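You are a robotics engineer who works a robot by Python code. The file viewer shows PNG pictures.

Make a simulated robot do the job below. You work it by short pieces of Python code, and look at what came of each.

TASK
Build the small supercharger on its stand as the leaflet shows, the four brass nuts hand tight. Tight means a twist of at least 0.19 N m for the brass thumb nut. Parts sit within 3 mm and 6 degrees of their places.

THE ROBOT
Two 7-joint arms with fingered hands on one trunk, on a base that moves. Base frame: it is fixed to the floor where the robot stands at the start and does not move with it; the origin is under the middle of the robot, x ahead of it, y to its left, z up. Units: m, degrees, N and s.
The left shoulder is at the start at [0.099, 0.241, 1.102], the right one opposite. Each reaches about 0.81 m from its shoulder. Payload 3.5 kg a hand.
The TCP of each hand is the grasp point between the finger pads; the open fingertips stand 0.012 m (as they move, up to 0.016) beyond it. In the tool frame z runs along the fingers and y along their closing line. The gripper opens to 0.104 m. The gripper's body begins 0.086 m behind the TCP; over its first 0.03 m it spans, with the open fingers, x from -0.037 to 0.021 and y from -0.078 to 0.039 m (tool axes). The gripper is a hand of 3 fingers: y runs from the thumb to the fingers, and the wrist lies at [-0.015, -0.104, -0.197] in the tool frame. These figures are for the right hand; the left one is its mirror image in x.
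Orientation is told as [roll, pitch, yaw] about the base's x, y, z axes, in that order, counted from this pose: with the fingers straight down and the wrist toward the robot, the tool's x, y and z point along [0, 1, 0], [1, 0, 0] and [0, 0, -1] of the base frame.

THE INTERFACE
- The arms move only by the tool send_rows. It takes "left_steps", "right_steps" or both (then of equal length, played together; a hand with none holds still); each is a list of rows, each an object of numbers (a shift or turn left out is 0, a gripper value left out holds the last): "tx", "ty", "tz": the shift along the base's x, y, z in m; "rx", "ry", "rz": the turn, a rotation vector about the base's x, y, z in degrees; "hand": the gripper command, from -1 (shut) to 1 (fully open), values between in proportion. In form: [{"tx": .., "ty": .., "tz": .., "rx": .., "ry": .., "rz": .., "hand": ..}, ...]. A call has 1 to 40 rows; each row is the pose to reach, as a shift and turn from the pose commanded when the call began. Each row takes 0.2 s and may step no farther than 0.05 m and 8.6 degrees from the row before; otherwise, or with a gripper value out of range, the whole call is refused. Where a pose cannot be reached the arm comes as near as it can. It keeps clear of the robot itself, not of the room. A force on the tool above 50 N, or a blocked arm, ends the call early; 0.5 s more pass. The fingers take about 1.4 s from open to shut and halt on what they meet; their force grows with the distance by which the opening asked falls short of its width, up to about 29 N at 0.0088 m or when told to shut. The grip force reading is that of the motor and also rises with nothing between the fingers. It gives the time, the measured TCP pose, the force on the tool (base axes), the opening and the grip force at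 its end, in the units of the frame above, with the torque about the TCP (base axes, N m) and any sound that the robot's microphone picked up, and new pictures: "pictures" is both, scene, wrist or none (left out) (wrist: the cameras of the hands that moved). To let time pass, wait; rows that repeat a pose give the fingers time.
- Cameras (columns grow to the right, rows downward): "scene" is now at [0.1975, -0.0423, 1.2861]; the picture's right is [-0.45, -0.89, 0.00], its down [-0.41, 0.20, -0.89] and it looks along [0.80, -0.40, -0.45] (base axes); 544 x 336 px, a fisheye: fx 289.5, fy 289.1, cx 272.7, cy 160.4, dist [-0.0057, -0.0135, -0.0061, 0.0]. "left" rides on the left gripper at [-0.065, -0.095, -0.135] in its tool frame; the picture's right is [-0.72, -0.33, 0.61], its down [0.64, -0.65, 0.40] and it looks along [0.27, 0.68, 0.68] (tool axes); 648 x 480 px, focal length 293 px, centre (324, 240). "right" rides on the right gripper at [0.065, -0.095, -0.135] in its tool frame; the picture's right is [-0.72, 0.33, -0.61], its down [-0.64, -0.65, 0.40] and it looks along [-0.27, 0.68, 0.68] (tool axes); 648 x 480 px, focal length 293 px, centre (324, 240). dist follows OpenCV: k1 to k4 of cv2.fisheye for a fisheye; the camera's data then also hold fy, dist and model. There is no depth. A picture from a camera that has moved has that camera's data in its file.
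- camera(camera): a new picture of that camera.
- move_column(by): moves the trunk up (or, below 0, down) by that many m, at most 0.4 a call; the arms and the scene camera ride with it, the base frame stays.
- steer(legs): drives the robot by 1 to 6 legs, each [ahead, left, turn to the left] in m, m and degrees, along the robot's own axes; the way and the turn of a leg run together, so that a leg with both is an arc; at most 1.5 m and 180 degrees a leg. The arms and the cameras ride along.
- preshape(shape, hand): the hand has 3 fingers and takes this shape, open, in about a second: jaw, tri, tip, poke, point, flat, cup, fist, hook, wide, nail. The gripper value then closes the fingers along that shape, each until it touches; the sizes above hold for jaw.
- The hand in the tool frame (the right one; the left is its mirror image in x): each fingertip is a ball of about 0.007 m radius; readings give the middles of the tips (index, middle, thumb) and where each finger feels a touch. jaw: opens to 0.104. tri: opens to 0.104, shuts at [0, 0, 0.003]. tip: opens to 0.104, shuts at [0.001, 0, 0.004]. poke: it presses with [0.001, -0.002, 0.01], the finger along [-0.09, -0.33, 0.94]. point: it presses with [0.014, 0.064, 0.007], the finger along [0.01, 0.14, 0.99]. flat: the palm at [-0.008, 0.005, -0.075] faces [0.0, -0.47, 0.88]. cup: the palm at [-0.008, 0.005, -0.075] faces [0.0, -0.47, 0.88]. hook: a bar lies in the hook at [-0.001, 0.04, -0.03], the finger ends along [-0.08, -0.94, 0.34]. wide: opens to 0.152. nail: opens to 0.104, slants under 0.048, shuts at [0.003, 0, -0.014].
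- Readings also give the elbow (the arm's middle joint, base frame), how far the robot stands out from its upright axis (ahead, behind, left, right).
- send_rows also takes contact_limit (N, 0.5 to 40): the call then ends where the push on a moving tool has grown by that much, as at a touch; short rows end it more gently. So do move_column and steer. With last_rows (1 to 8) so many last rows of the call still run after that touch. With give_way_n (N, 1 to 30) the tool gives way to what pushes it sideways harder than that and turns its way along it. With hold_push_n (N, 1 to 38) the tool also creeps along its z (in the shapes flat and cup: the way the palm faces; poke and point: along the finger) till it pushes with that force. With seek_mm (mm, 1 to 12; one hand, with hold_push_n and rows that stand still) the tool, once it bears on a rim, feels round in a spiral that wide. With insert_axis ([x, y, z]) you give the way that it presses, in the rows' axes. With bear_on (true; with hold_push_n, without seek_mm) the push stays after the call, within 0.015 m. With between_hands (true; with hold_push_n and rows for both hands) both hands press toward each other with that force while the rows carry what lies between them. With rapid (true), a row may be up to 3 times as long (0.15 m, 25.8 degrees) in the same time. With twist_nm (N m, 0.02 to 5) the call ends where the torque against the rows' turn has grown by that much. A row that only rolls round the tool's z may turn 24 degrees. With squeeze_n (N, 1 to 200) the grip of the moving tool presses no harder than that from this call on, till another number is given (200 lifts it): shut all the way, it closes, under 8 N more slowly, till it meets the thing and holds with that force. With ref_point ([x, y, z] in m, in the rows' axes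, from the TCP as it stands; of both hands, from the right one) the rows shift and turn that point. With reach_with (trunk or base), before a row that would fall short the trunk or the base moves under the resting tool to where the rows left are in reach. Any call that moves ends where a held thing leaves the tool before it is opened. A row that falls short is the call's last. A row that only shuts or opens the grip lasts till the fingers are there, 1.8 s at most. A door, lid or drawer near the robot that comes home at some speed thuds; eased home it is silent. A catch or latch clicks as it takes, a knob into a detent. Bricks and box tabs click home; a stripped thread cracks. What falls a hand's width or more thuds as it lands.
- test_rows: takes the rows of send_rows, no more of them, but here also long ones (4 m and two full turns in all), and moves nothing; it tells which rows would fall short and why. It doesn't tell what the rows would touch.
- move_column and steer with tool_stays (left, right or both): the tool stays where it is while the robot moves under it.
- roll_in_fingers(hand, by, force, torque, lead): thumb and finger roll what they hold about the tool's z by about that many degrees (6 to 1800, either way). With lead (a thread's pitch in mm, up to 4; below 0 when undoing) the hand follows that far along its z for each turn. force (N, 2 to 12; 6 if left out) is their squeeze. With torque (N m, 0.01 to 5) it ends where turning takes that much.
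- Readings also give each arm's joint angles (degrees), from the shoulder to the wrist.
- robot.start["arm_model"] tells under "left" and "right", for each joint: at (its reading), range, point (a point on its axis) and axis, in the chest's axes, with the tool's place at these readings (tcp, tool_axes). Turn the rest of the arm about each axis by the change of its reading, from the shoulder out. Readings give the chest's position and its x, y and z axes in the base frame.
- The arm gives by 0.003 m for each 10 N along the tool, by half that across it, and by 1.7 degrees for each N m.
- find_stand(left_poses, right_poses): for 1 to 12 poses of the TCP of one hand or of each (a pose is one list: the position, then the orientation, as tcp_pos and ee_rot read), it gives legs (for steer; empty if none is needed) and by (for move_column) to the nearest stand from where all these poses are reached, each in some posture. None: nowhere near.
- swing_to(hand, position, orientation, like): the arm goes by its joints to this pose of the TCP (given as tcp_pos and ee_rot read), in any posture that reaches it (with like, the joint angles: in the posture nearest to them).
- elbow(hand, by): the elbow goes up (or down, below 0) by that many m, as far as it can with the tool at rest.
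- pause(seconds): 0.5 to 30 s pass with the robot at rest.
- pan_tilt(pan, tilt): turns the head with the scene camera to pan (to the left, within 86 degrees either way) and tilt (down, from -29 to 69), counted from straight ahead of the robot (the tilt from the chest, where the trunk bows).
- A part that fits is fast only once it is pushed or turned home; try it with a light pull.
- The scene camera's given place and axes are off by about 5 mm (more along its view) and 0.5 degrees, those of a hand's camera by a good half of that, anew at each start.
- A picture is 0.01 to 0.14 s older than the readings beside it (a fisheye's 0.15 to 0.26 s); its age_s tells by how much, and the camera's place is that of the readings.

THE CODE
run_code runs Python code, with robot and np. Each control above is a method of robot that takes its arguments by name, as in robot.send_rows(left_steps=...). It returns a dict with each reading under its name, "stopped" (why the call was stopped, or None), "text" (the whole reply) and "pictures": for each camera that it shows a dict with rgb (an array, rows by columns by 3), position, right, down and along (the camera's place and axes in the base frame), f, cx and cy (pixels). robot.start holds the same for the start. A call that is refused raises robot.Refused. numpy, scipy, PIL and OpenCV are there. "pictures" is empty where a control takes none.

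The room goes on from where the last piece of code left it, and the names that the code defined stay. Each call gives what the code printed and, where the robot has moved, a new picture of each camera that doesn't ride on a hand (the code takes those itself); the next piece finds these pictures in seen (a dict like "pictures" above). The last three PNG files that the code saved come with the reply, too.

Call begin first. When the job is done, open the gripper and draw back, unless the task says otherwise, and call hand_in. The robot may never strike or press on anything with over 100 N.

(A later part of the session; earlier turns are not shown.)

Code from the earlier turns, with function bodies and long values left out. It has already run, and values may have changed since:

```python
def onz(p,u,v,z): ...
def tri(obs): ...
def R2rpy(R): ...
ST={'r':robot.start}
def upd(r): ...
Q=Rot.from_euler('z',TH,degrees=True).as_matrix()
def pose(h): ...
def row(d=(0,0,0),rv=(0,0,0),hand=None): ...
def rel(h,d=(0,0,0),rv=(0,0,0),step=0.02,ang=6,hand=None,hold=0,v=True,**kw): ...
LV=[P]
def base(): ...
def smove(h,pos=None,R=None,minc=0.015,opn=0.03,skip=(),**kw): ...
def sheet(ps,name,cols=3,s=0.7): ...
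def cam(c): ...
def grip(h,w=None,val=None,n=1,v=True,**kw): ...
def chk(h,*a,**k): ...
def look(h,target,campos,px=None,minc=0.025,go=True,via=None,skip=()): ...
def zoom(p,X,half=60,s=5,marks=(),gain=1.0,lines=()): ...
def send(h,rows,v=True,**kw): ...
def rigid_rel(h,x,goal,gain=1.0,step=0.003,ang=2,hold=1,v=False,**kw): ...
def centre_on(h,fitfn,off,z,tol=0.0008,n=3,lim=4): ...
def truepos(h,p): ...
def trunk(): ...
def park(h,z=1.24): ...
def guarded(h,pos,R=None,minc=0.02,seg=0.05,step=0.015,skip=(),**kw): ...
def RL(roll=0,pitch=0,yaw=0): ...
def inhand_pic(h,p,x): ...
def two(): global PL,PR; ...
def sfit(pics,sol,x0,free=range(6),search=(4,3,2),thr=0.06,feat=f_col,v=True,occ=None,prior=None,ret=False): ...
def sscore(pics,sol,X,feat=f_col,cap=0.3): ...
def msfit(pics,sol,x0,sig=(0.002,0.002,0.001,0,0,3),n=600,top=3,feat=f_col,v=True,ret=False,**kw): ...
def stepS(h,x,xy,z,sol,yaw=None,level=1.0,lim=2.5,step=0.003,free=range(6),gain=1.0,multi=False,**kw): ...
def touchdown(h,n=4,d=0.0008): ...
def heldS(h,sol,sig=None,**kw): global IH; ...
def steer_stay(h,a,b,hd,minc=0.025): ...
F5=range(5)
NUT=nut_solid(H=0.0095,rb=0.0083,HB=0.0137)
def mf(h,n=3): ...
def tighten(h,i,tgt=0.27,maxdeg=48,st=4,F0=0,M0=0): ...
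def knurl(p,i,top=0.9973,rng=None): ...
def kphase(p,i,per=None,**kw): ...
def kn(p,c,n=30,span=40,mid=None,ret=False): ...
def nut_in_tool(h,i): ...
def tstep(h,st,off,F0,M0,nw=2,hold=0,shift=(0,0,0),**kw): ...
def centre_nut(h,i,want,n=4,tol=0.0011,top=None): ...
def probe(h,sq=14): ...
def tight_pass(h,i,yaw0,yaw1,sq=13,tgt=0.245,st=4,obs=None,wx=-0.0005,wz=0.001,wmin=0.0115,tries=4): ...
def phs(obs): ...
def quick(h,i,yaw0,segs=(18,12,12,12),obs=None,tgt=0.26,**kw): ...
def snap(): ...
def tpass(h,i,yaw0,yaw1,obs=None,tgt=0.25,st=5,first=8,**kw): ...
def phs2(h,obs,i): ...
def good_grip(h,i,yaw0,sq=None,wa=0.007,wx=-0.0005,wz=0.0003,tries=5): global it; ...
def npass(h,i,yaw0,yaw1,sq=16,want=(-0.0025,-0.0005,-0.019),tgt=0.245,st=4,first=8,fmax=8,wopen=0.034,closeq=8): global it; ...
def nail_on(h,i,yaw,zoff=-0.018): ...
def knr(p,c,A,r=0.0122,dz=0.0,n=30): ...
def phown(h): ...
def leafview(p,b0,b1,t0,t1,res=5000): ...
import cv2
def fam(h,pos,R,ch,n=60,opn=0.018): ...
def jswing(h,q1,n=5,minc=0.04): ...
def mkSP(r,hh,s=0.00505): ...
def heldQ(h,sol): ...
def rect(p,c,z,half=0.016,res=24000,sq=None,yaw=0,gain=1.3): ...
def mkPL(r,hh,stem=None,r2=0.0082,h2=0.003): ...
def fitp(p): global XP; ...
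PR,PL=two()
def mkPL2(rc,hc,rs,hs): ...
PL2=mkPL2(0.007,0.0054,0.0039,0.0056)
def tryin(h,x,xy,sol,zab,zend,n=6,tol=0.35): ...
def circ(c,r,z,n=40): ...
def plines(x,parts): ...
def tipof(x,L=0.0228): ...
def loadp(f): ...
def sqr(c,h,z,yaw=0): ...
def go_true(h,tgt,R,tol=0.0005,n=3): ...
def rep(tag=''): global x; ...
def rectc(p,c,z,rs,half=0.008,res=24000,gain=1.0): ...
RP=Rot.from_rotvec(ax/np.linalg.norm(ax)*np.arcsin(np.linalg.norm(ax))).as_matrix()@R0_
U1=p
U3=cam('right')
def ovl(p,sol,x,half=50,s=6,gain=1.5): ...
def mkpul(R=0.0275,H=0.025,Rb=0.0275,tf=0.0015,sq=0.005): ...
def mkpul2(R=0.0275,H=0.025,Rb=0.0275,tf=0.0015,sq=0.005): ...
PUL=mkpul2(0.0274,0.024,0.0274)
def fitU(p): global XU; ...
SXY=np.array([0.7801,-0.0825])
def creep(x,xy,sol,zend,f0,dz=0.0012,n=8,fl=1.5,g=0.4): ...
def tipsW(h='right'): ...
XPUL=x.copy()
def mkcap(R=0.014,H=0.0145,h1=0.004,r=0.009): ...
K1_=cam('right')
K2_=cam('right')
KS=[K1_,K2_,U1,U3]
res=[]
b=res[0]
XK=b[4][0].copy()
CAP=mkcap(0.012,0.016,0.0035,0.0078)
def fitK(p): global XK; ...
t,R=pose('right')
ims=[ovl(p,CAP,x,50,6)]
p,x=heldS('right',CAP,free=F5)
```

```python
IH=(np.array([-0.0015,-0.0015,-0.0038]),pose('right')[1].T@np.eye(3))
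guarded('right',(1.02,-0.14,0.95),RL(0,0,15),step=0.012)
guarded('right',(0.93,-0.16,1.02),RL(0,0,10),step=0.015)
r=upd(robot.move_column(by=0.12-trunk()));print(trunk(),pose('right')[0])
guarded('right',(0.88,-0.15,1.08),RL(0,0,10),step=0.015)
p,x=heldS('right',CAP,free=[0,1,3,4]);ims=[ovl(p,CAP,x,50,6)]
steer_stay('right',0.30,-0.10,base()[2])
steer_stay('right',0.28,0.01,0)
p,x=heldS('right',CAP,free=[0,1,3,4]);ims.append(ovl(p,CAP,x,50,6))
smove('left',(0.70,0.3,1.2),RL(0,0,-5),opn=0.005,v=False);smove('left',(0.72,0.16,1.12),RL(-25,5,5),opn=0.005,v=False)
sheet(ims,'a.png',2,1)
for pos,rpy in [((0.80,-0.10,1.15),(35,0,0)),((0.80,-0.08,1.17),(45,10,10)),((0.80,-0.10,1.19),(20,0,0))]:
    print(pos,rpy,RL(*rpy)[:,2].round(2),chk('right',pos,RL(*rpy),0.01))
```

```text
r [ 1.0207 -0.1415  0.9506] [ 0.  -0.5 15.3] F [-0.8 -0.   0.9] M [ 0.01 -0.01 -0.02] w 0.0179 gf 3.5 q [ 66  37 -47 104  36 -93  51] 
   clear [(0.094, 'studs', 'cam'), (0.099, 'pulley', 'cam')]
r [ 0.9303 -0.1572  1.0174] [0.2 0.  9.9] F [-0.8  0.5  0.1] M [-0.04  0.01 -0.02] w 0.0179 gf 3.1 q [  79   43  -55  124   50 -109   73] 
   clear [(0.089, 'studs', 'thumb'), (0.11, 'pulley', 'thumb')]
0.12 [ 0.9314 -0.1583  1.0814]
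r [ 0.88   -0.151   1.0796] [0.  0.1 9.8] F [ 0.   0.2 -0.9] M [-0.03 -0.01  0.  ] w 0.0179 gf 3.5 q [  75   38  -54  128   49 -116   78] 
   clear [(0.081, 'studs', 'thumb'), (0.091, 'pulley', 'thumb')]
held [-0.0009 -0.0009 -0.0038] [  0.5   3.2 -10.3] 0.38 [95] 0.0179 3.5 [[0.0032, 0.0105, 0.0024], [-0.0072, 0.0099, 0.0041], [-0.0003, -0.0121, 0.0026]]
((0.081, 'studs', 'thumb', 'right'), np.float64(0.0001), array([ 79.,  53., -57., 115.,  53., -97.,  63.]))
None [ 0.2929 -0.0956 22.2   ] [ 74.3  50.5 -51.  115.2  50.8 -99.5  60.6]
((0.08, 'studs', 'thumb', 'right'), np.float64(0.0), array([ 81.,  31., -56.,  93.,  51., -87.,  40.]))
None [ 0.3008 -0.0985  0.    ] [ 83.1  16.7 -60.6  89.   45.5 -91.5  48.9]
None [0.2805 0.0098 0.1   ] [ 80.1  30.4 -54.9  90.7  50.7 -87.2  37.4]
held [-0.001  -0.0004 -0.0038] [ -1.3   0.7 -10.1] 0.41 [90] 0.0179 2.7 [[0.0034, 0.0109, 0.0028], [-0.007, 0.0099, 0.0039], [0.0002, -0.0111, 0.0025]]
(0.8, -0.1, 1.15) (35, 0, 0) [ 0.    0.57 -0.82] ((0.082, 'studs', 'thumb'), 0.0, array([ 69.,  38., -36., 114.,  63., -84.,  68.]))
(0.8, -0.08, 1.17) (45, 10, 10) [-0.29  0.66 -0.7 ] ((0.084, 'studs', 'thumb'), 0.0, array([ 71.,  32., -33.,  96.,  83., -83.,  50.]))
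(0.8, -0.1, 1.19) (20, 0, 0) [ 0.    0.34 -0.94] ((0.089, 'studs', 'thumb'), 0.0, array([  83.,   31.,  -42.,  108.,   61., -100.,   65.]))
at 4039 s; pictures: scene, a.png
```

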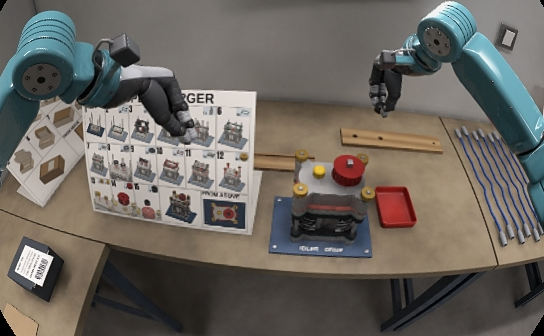

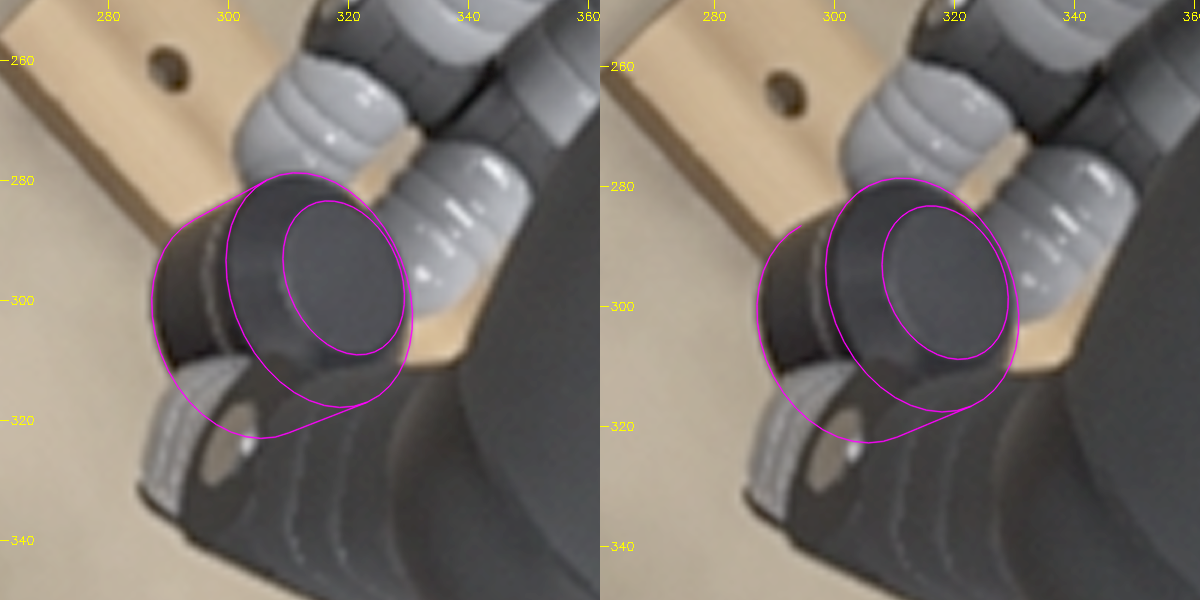

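```python
print(chk('right',(0.86,-0.09,1.14),RL(48,0,25),0.01),RL(48,0,25)[:,2])
guarded('right',(0.86,-0.09,1.14),RL(48,0,25),step=0.012)
t,R=pose('right');cb=t+R@np.array([-0.001,-0.001,0.012])
for cp in [(0.755,0.03,1.09),(0.74,0.05,1.10),(0.72,0.06,1.11),(0.69,0.08,1.11),(0.665,0.10,1.12)]:
    pl=look('left',cb,cp)
    if pl is not None:break
sheet([zoom(pl,cb,30,9,gain=2.2),pl],'a.png',2,1)
```

```text
((0.082, 'studs', 'thumb'), 0.0, array([ 71.,  28., -33.,  75.,  89., -77.,  23.])) [-0.3141  0.6735 -0.6691]
r [ 0.8596 -0.0896  1.1405] [47.9  0.  24.7] F [-1.4  0.3 -0.7] M [-0.01 -0.01 -0.02] w 0.0179 gf 2.9 q [ 71  27 -32  75  88 -78  23] 
   clear [(0.114, 'pulley', 'thumb'), (0.117, 'shaft', 'thumb')]
look [ 0.914  -0.0095  1.141 ] [ 36. -65. -67.] (0.056, 'leaf', 'thumb') [ 55.2  21.1 -52.8  95.2 -31.3 -16.   63.2]
at 4048 s; pictures: scene, a.png
```

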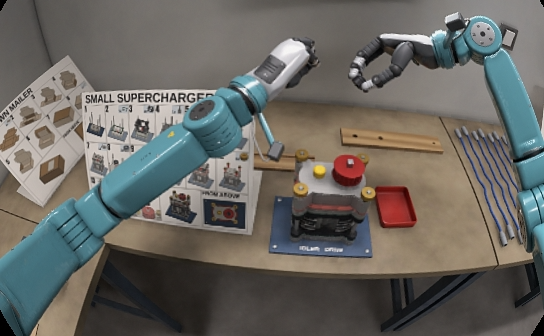

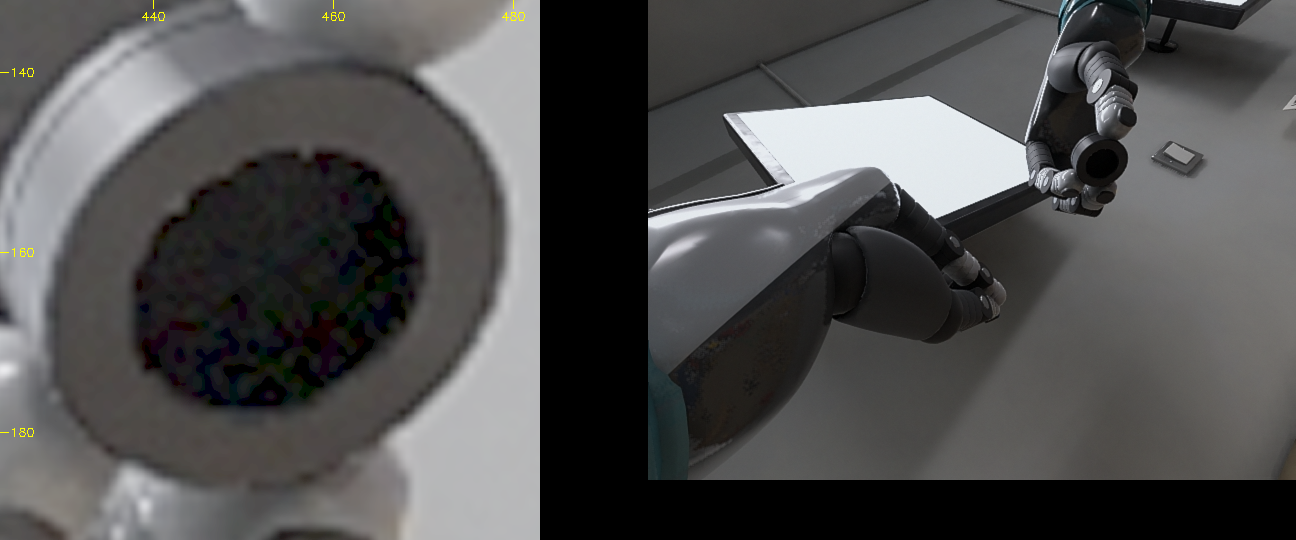

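```python
guarded('right',(0.86,-0.13,1.10),RL(0,0,8),step=0.012)
smove('left',(0.72,0.16,1.12),RL(-25,5,5),opn=0.005,v=False,minc=0.025)
pl=look('left',(0.785,-0.08,1.02),(0.665,0.10,1.12))
p,x=heldS('right',CAP,free=[0,1,3,4])
goal=np.r_[SXY,1.058,0,0,x[5]]
rigid_rel('right',x,np.r_[goal[:3],x[3:6]],step=0.012)
x,med,nn=msfit(two(),CAP,np.r_[goal[:3],x[3:6]],sig=(0.002,0.002,0.002,2,2,0),free=F5,v=False,ret=True);print(x.round(4),med,nn,R2rpy(pose('right')[1]),truepos('right',PR))
sheet([ovl(PR,CAP,x,45,6),ovl(PL,CAP,x,45,6)],'a.png',2,1)
```

```text
r [ 0.8613 -0.1295  1.1008] [-0.1  0.3  8.4] F [0.3 0.3 0.3] M [ 0.03 -0.   -0.01] w 0.0179 gf 3.2 q [ 83  30 -56  95  52 -92  43] 
   clear [(0.087, 'pulley', 'thumb'), (0.087, 'studs', 'thumb')]
look [0.7832 0.0519 1.0085] [-22. -18. -27.] (0.046, 'studs', 'fing') [ 57.5  40.6 -57.6 114.9  48.3 -48.9  44.2]
held [-0.0007 -0.0008 -0.0038] [ -1.9   1.4 -11.7] 0.39 [92] 0.0179 3.3 [[0.0035, 0.011, 0.0033], [-0.0072, 0.0093, 0.0048], [-0.0001, -0.011, 0.0022]]
[  0.7778  -0.0825   1.0569   1.3307   2.7841 -11.702 ] 0.3612629798038815 [98, 95] [0.  0.2 8.3] [ 0.7797 -0.0819  1.0513]
at 4061 s; pictures: scene, a.png
```

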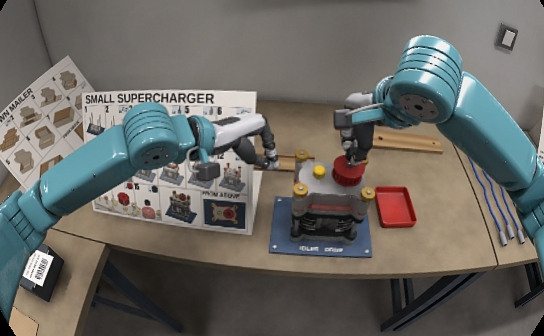

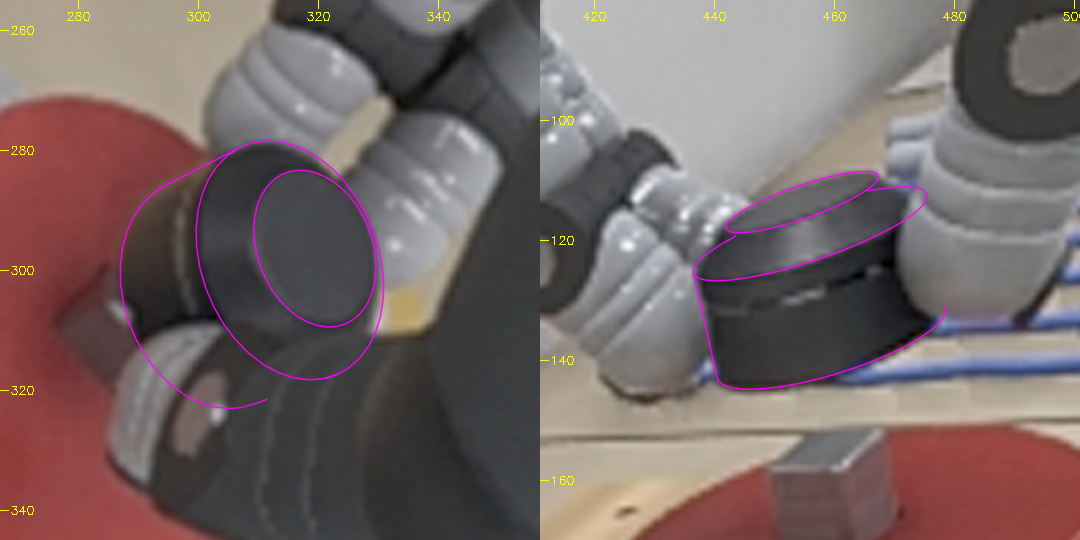

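```python
x,ok=stepS('right',x,SXY,1.050,CAP,level=0.4,step=0.003,lim=None,free=F5,gain=0.9)
for i in range(4):
    x,ok=stepS('right',x,SXY,1.046,CAP,level=0.2,step=0.002,lim=None,free=F5,gain=0.6)
    if np.abs(x[:2]-SXY).max()<0.0005:break
f0=mf('right',4);print('f0',f0)
x=creep(x,SXY,CAP,1.0345,f0,dz=0.0013,n=11,fl=1.8,g=0.4)
print(truepos('right',PR),ST['r'].get('right_touch'))
sheet([ovl(PR,CAP,x,45,6),ovl(PL,CAP,x,45,6)],'a.png',2,1)
```

```text
[0.6 0.2] 1.0515 [  0.7   1.4 -11.7] 0.37 [102, 87] F [-0.6  0.2 -0.5] 0.0179 3.2
[-0.3 -0. ] 1.0459 [ -0.4   1.1 -11.7] 0.39 [104, 91] F [-0.5 -0.5 -0.3] 0.0179 2.9
f0 [ 0.0318  0.167  -0.41  ]
  down [ 1.  -0.1] 1.0446 [0.5 1.2] 0.34 [-0.1 -0.4  0.7] 0.0179
  down [-0.2  1.1] 1.0429 [0.  1.6] 0.35 [ 0.2 -0.4  0.3] 0.0179
  down [-0.5  0.1] 1.0422 [0.1 2. ] 0.37 [-0.2  0.2  0.2] 0.0179
  down [-0.4 -0.3] 1.0408 [1.7 2. ] 0.3 [0.3 0.2 0.5] 0.0179
  down [-0.2 -0.3] 1.0398 [1.6 1.9] 0.31 [-0.2  0.1  0.7] 0.0179
  down [ 0.9 -0.4] 1.0389 [1.8 2.2] 0.32 [-0.6 -0.1  0.4] 0.0179
  down [ 0.7 -0.3] 1.0376 [2.  1.7] 0.31 [-0.2 -0.1  0.3] 0.0179
  down [ 0.8 -0.3] 1.0355 [1.1 1.8] 0.3 [-0.8 -0.2  0.7] 0.0179
  down [-0.4  0.3] 1.0349 [-0.7  1.6] 0.3 [ 0.3 -0.   1.3] 0.0179
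  down [-0.7  0.3] 1.0351 [-1.1  1.1] 0.27 [0.7 0.1 4.1] 0.0174
[ 0.7821 -0.0816  1.0285] [[0.0042, 0.0111, 0.0042], [-0.0075, 0.0101, 0.0023], [0.001, -0.0157, 0.0056]]
at 4086 s; pictures: scene, a.png
```

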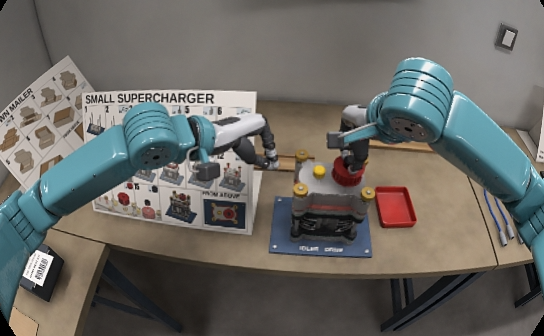

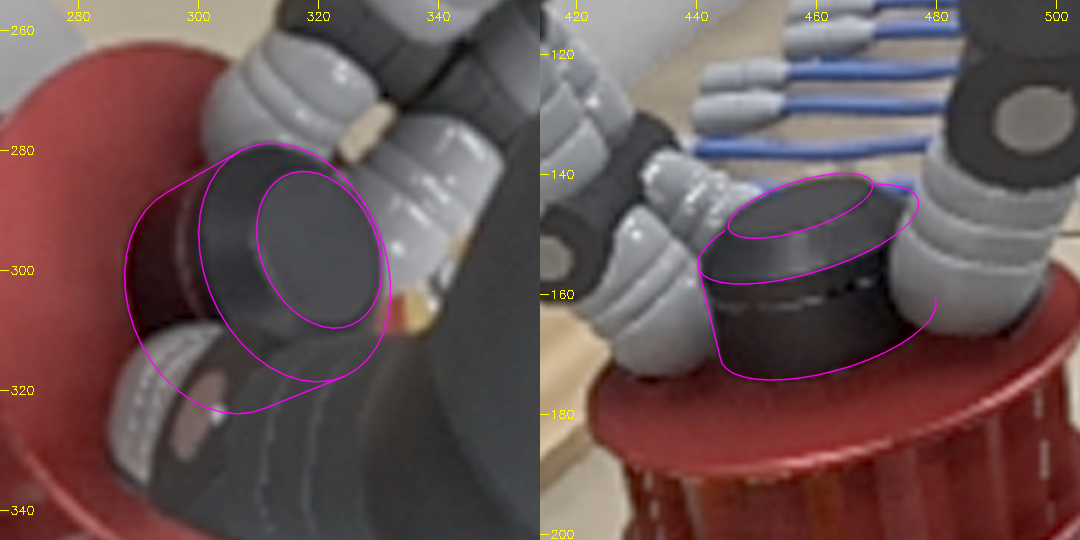

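```python
rel('right',(0,0,0.0008),v=False)
grip('right',0.027,n=2,v=False);grip('right',0.040,n=2,v=False)
rel('right',(0,0,0.008),step=0.004,v=False);rel('right',(0,0,0.04),step=0.012,v=False);rel('right',(0.02,-0.005,0.0),v=False)
x,med,nn=sfit(two(),CAP,np.r_[SXY,1.0335,0,0,0],free=F5,v=False,ret=True,search=(4,3,2,1.5));print('cap',x.round(4),med,nn)
xu,med,nn=sfit([PR,PL],PUL,XPUL,free=F5,v=False,ret=True,search=(3,2,1.5));print('pulley',xu.round(4),med,nn)
sheet([ovl(PR,CAP,x,50,6),zoom(PL,(0.78,-0.08,1.02),50,6,gain=1.5)],'a.png',2,1)
```

```text
cap [ 0.7799 -0.0828  1.0347 -0.4908 -0.9492  0.    ] 0.2997862400570396 [105, 102]
pulley [ 0.7796 -0.0822  1.0165 -0.7373 -1.5995 -0.5   ] 0.3132387529893913 [184, 188]
at 4094 s; pictures: scene, a.png
```

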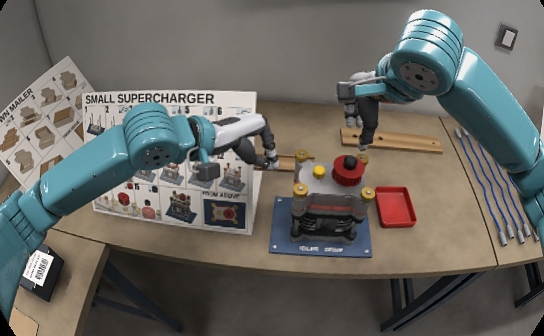

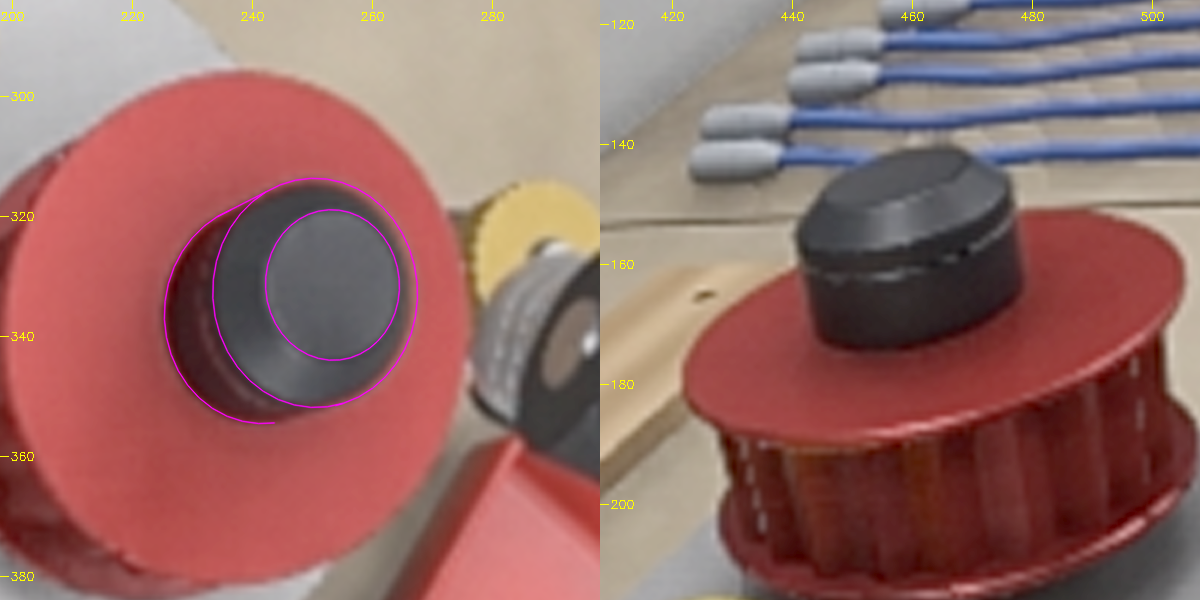

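```python
rel('right',(0,0,0.015),v=False)
r=upd(robot.preshape(shape='poke',hand='right'))
ballc=np.array([0.0018,0.002,0.0035]);ptop=np.array([x[0],x[1],x[2]])
tg=ptop+[0,0,0.0075]-RP@ballc
print(chk('right',tg+[0,0,0.02],RP,opn=0.0)[:2],tg)
go_true('right',tg+[0,0,0.02],RP)
go_true('right',tg+[0,0,0.004],RP)
print(tipsW()[0])
r=rel('right',(0,0,-0.008),step=0.001,contact_limit=2.5,v=False)
r=send('right',[row()]*10,hold_push_n=8,insert_axis=[0,0,-1],v=False);print(Q.T@np.array(r['right_mean force']),r.get('right_touch'),'sound' in r['text'])
two();ims=[zoom(PL,(0.78,-0.08,1.025),45,6,gain=1.5)];print(tipsW()[0])
rel('right',(0,0,0.005),step=0.002,v=False);rel('right',(0,0,0.03),step=0.012,v=False)
x,med,nn=sfit(two(),CAP,x,free=F5,v=False,ret=True,search=(4,3,2,1.5));print('cap',x.round(4),med,nn)
xu,med,nn=sfit([PR,PL],PUL,XPUL,free=F5,v=False,ret=True,search=(3,2,1.5));print('pulley',xu.round(4),med,nn)
ims+=[zoom(PL,(0.78,-0.08,1.025),45,6,gain=1.5),zoom(PR,(0.78,-0.08,1.025),45,6,gain=1.5)];sheet(ims,'a.png',3,1)
```

```text
((0.023, 'shaft', 'thumb'), 0.0001) [ 0.7769 -0.0849  1.0446]
true [ 0.777  -0.085   1.0638] [ 0.1 -0.1 -0.9]
true [ 0.7773 -0.0853  1.048 ] [ 0.4 -0.5 -0.6]
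[ 0.7791 -0.0835  1.0463]
r [ 0.7736 -0.0854  1.0437] [  5.5 -19.3  -1.2] F [-0.4 -0.5  1.5] M [0.01 0.01 0.01] w 0.0002 gf 0.1 q [ 67  34 -66 130  19 -96  76] STOP stopped in row 7 (right hand): the force on the tool changed by as much as was asked; the commanded pose now lies on the row's line, as far along as the tool got
   > right_touch: [[0.0017, 0.0015, 0.0094], -, -] | right joints allow a turn about the tool's z of: [20.0, -250.0] | stops so far: 1 | stopped in row 7 (right hand): the force on the tool changed by as much as was asked; the commanded pose now lies on the row's line, as far along as the tool got
[ 0.7444 -0.1033  6.71  ] [[0.0013, 0.0011, 0.0086], None, None] False
[ 0.7753 -0.0821  1.0395]
cap [ 0.7797 -0.0821  1.0349  0.0166 -0.8904  0.    ] 0.2997429872856818 [112, 103]
pulley [ 0.7798 -0.0816  1.0166 -0.9013 -1.3442 -0.5   ] 0.2268244659641046 [188, 185]
at 4114 s; pictures: scene, a.png
```

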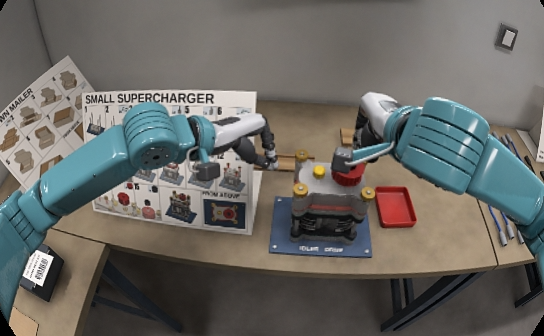

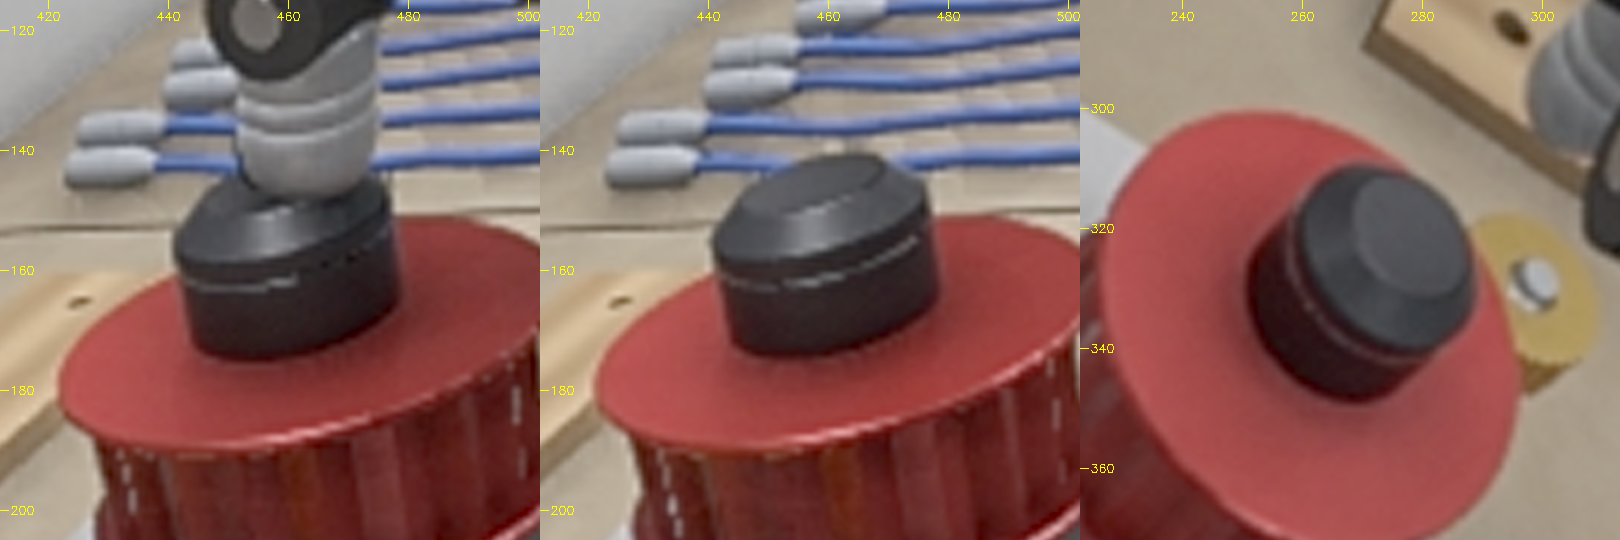

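```python
rel('right',(0,0,0.02),v=False)
guarded('right',(0.86,-0.13,1.11),RL(0,0,10))
r=upd(robot.preshape(shape='jaw',hand='right'));grip('right',val=1,n=1,v=False,squeeze_n=200)
two()
for nm,s in zip(('FL','BL','BR','FR'),[(0.7396,0.0006),(0.8236,-0.0002),(0.8224,-0.1162),(0.7384,-0.1154)]):
    xn,med,nn=sfit([PR,PL],NUT,np.r_[s,0.9975,0,0,0],free=[0,1,2],v=False,ret=True,search=(3,2,1.5));print(nm,xn[:3].round(4),round(med,2),nn)
for nm,sol,x0 in (('plug',PL2,[0.7822,-0.032,1.0,0,0,0]),('pulley',PUL,XPUL),('cap',CAP,x)):
    xn,med,nn=sfit([PR,PL],sol,x0,free=F5,v=False,ret=True,search=(3,2,1.5));print(nm,xn[:5].round(4),round(med,2),nn)
sheet([zoom(PR,(0.781,-0.058,0.97),150,3),zoom(PL,(0.781,-0.058,0.93),150,3)],'a.png',2,1)
```

```text
r [ 0.8593 -0.1285  1.1106] [-0.   0.4 10. ] F [ 0.4  1.  -0.6] M [-0.03  0.01 -0.01] w 0.0002 gf 0.0 q [ 84  30 -55  95  53 -93  41] 
   clear [(0.099, 'pulley', 'thumb'), (0.1, 'studs', 'thumb')]
FL [0.7387 0.0007 0.9974] 0.28 [0, 109]
BL [ 0.8235 -0.0002  0.9976] 0.27 [107, 118]
BR [ 0.8221 -0.1165  0.9981] 0.33 [102, 65]
FR [ 0.7379 -0.1159  0.9971] 0.3 [49, 121]
plug [ 0.7821 -0.032   1.0002  1.4949 -0.5358] 0.37 [84, 136]
pulley [ 0.7796 -0.0818  1.0168 -0.9191 -2.0454] 0.39 [129, 184]
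cap [ 0.7799 -0.0825  1.0347 -0.0449 -0.9139] 0.21 [84, 103]
at 4121 s; pictures: scene, a.png
```

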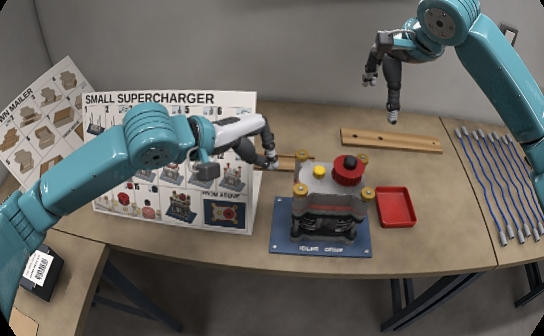

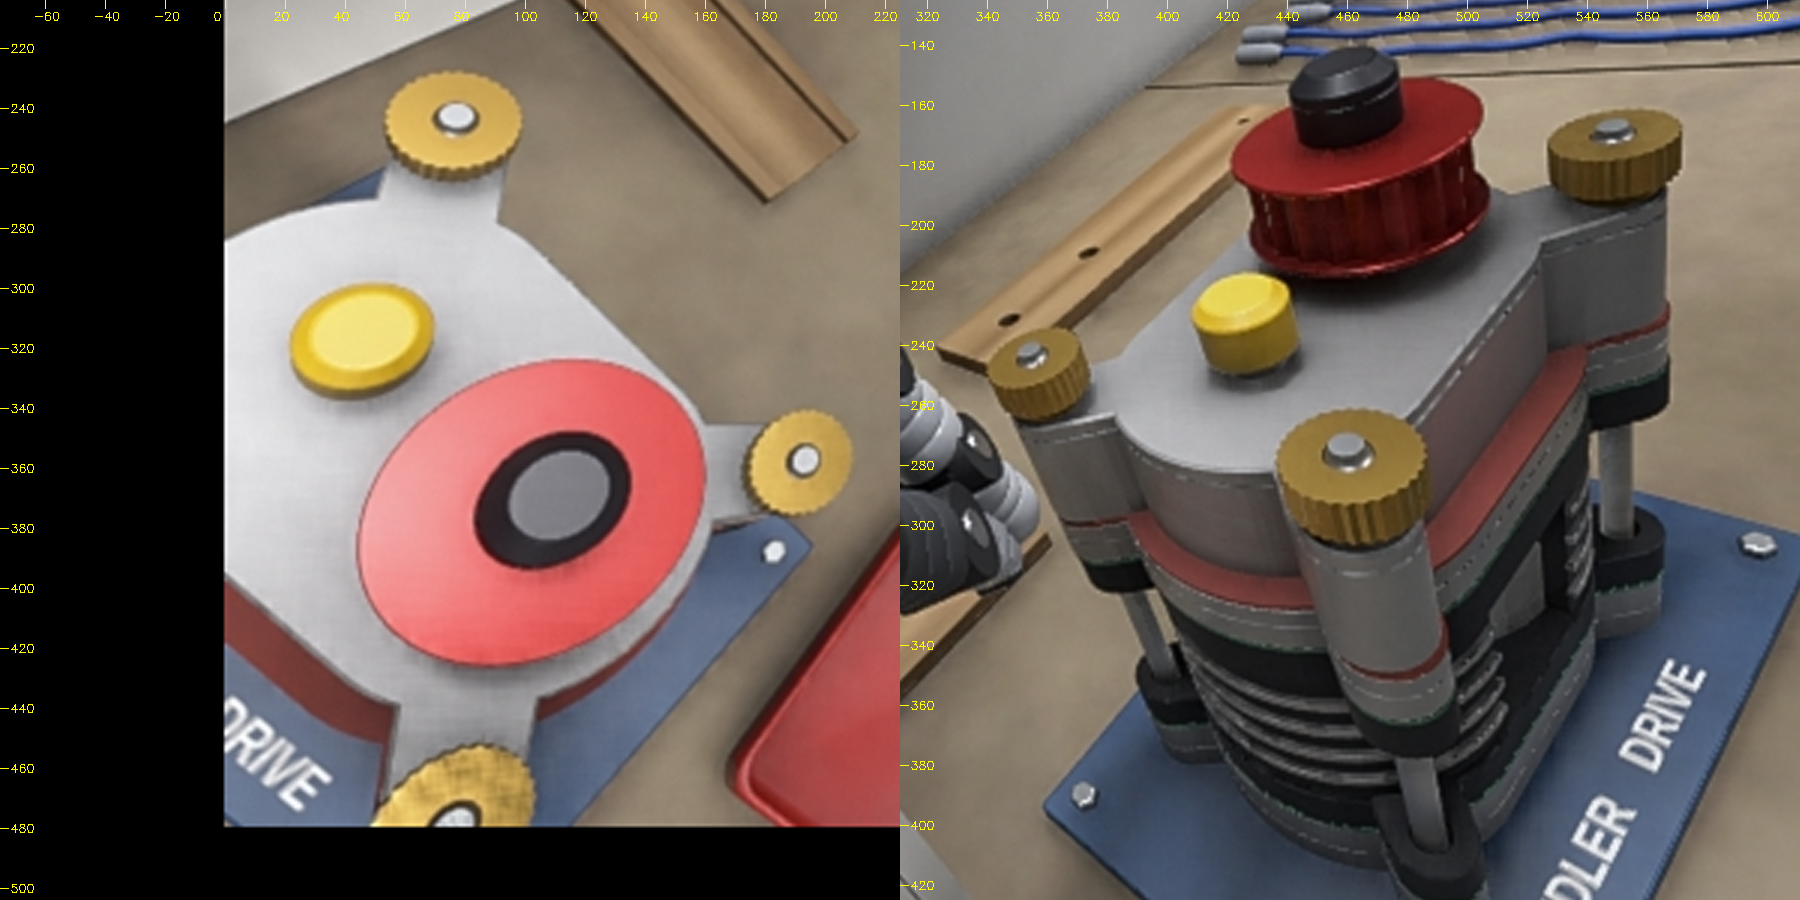

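```python
smove('left',(0.74,0.12,1.10),RL(-25,0,-10),opn=0.005,v=False);smove('left',(0.70,0.3,1.2),RL(0,0,-5),opn=0.005,v=False);park('left')
park('right',z=1.24)
grip('left',val=1,n=1,v=False,squeeze_n=200)
r=upd(robot.pause(seconds=3));print(pose('left')[0],pose('right')[0],r['left_width'],r['right_width'],'sound' in r['text'])
ims=[]
for pan,tilt in ((45,38),(0,35),(-40,35)):
    r=upd(robot.pan_tilt(pan=pan,tilt=tilt));ims.append(r['pictures']['scene'])
r=upd(robot.pan_tilt(pan=0,tilt=42));sc=r['pictures']['scene']
sheet(ims+[robot.start['pictures']['scene']],'a.png',2,1.6)
sheet([zoom(LV[0],(515,185),50,7),cv2.resize(np.asarray(sc['rgb'])[120:290,210:380],None,fx=4.1,fy=4.1,interpolation=cv2.INTER_CUBIC)],'b.png',2,1)
```

```text
[0.6403 0.3904 1.2435] [ 0.6424 -0.3727  1.2402] 0.097 0.0977 False
at 4147 s; pictures: scene, a.png, b.png
```

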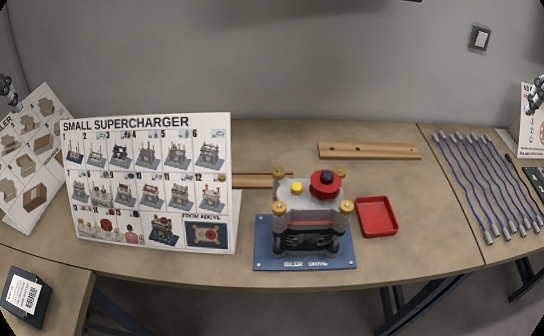

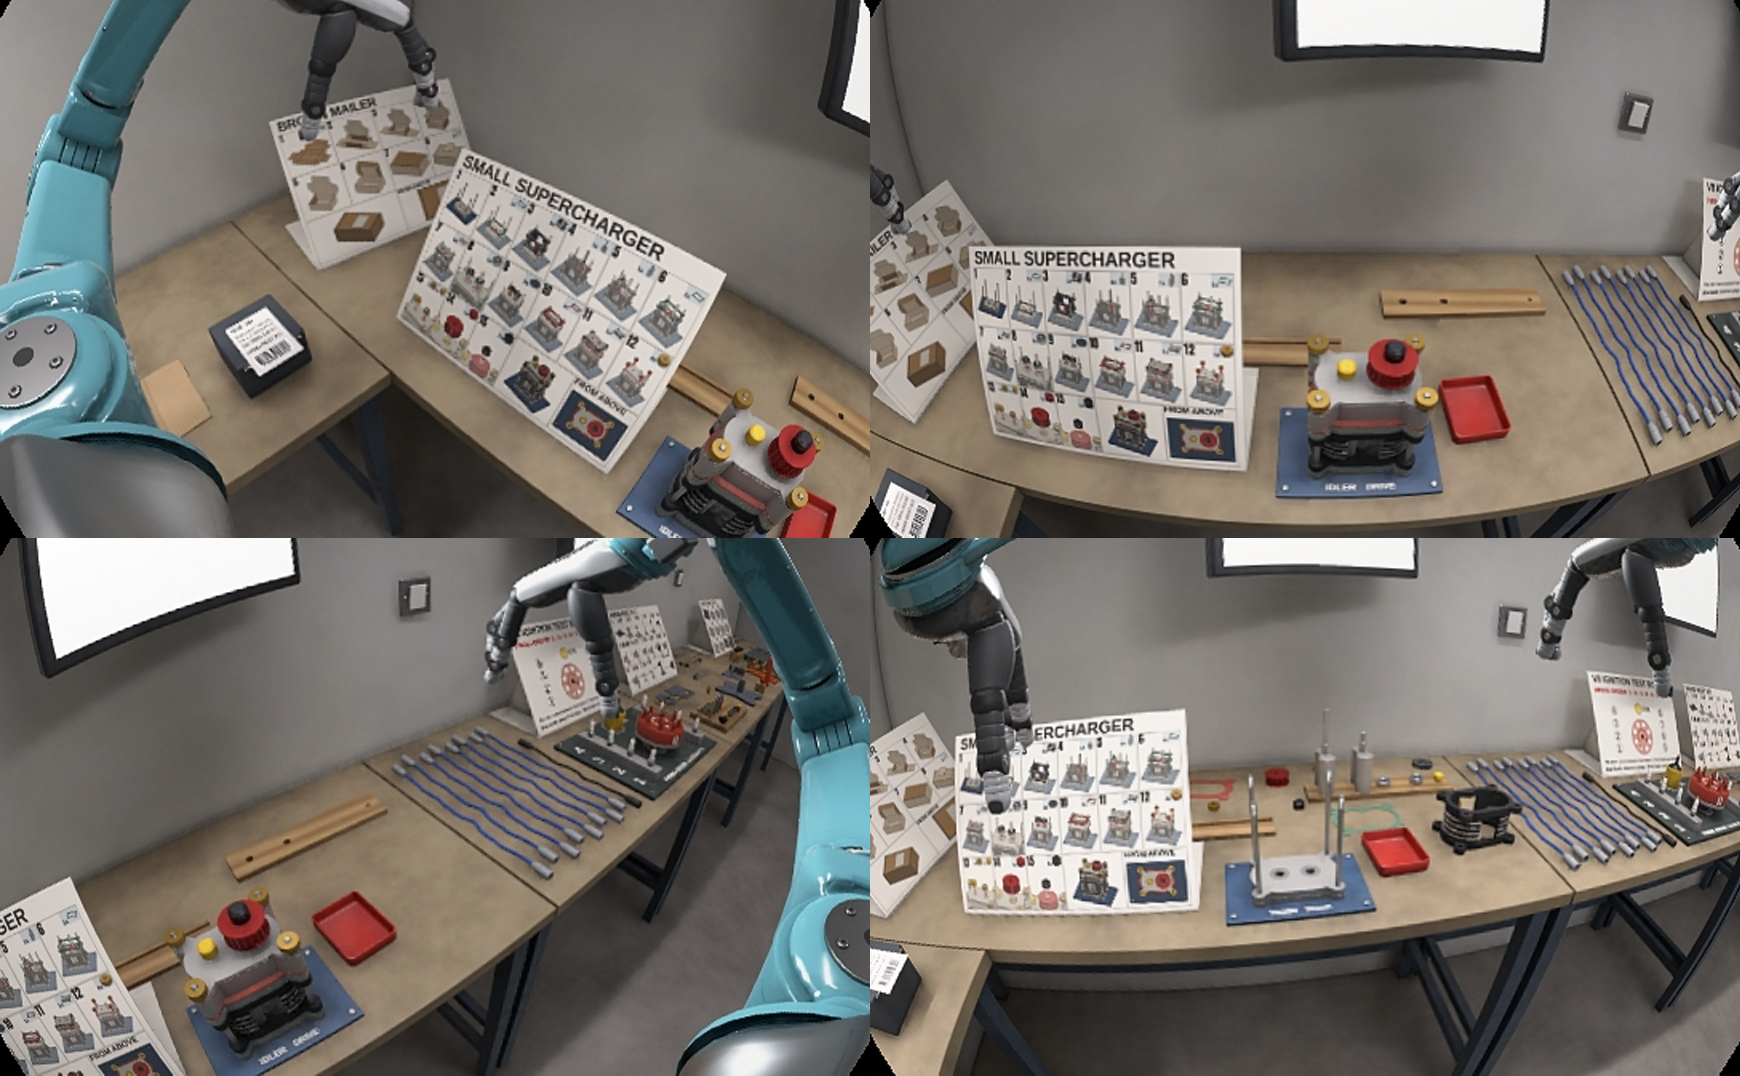

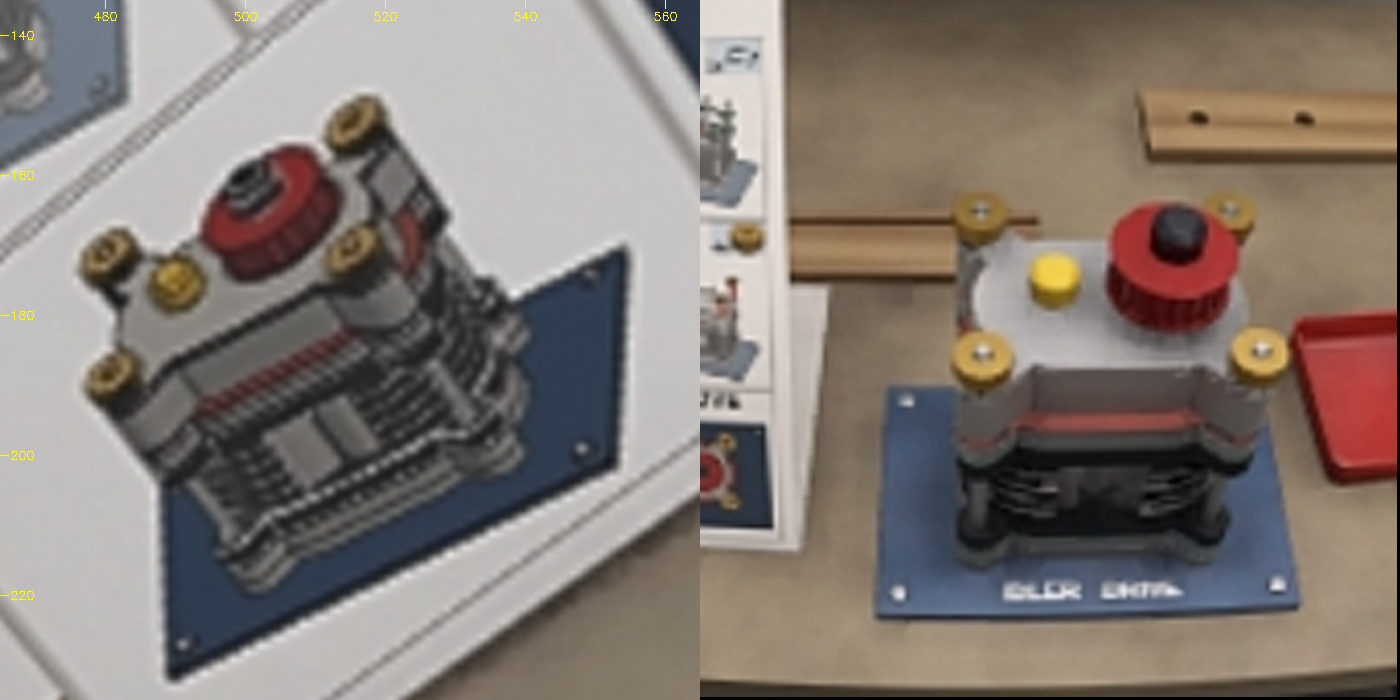

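Request:
hand_in()

```text
Handed in.
```

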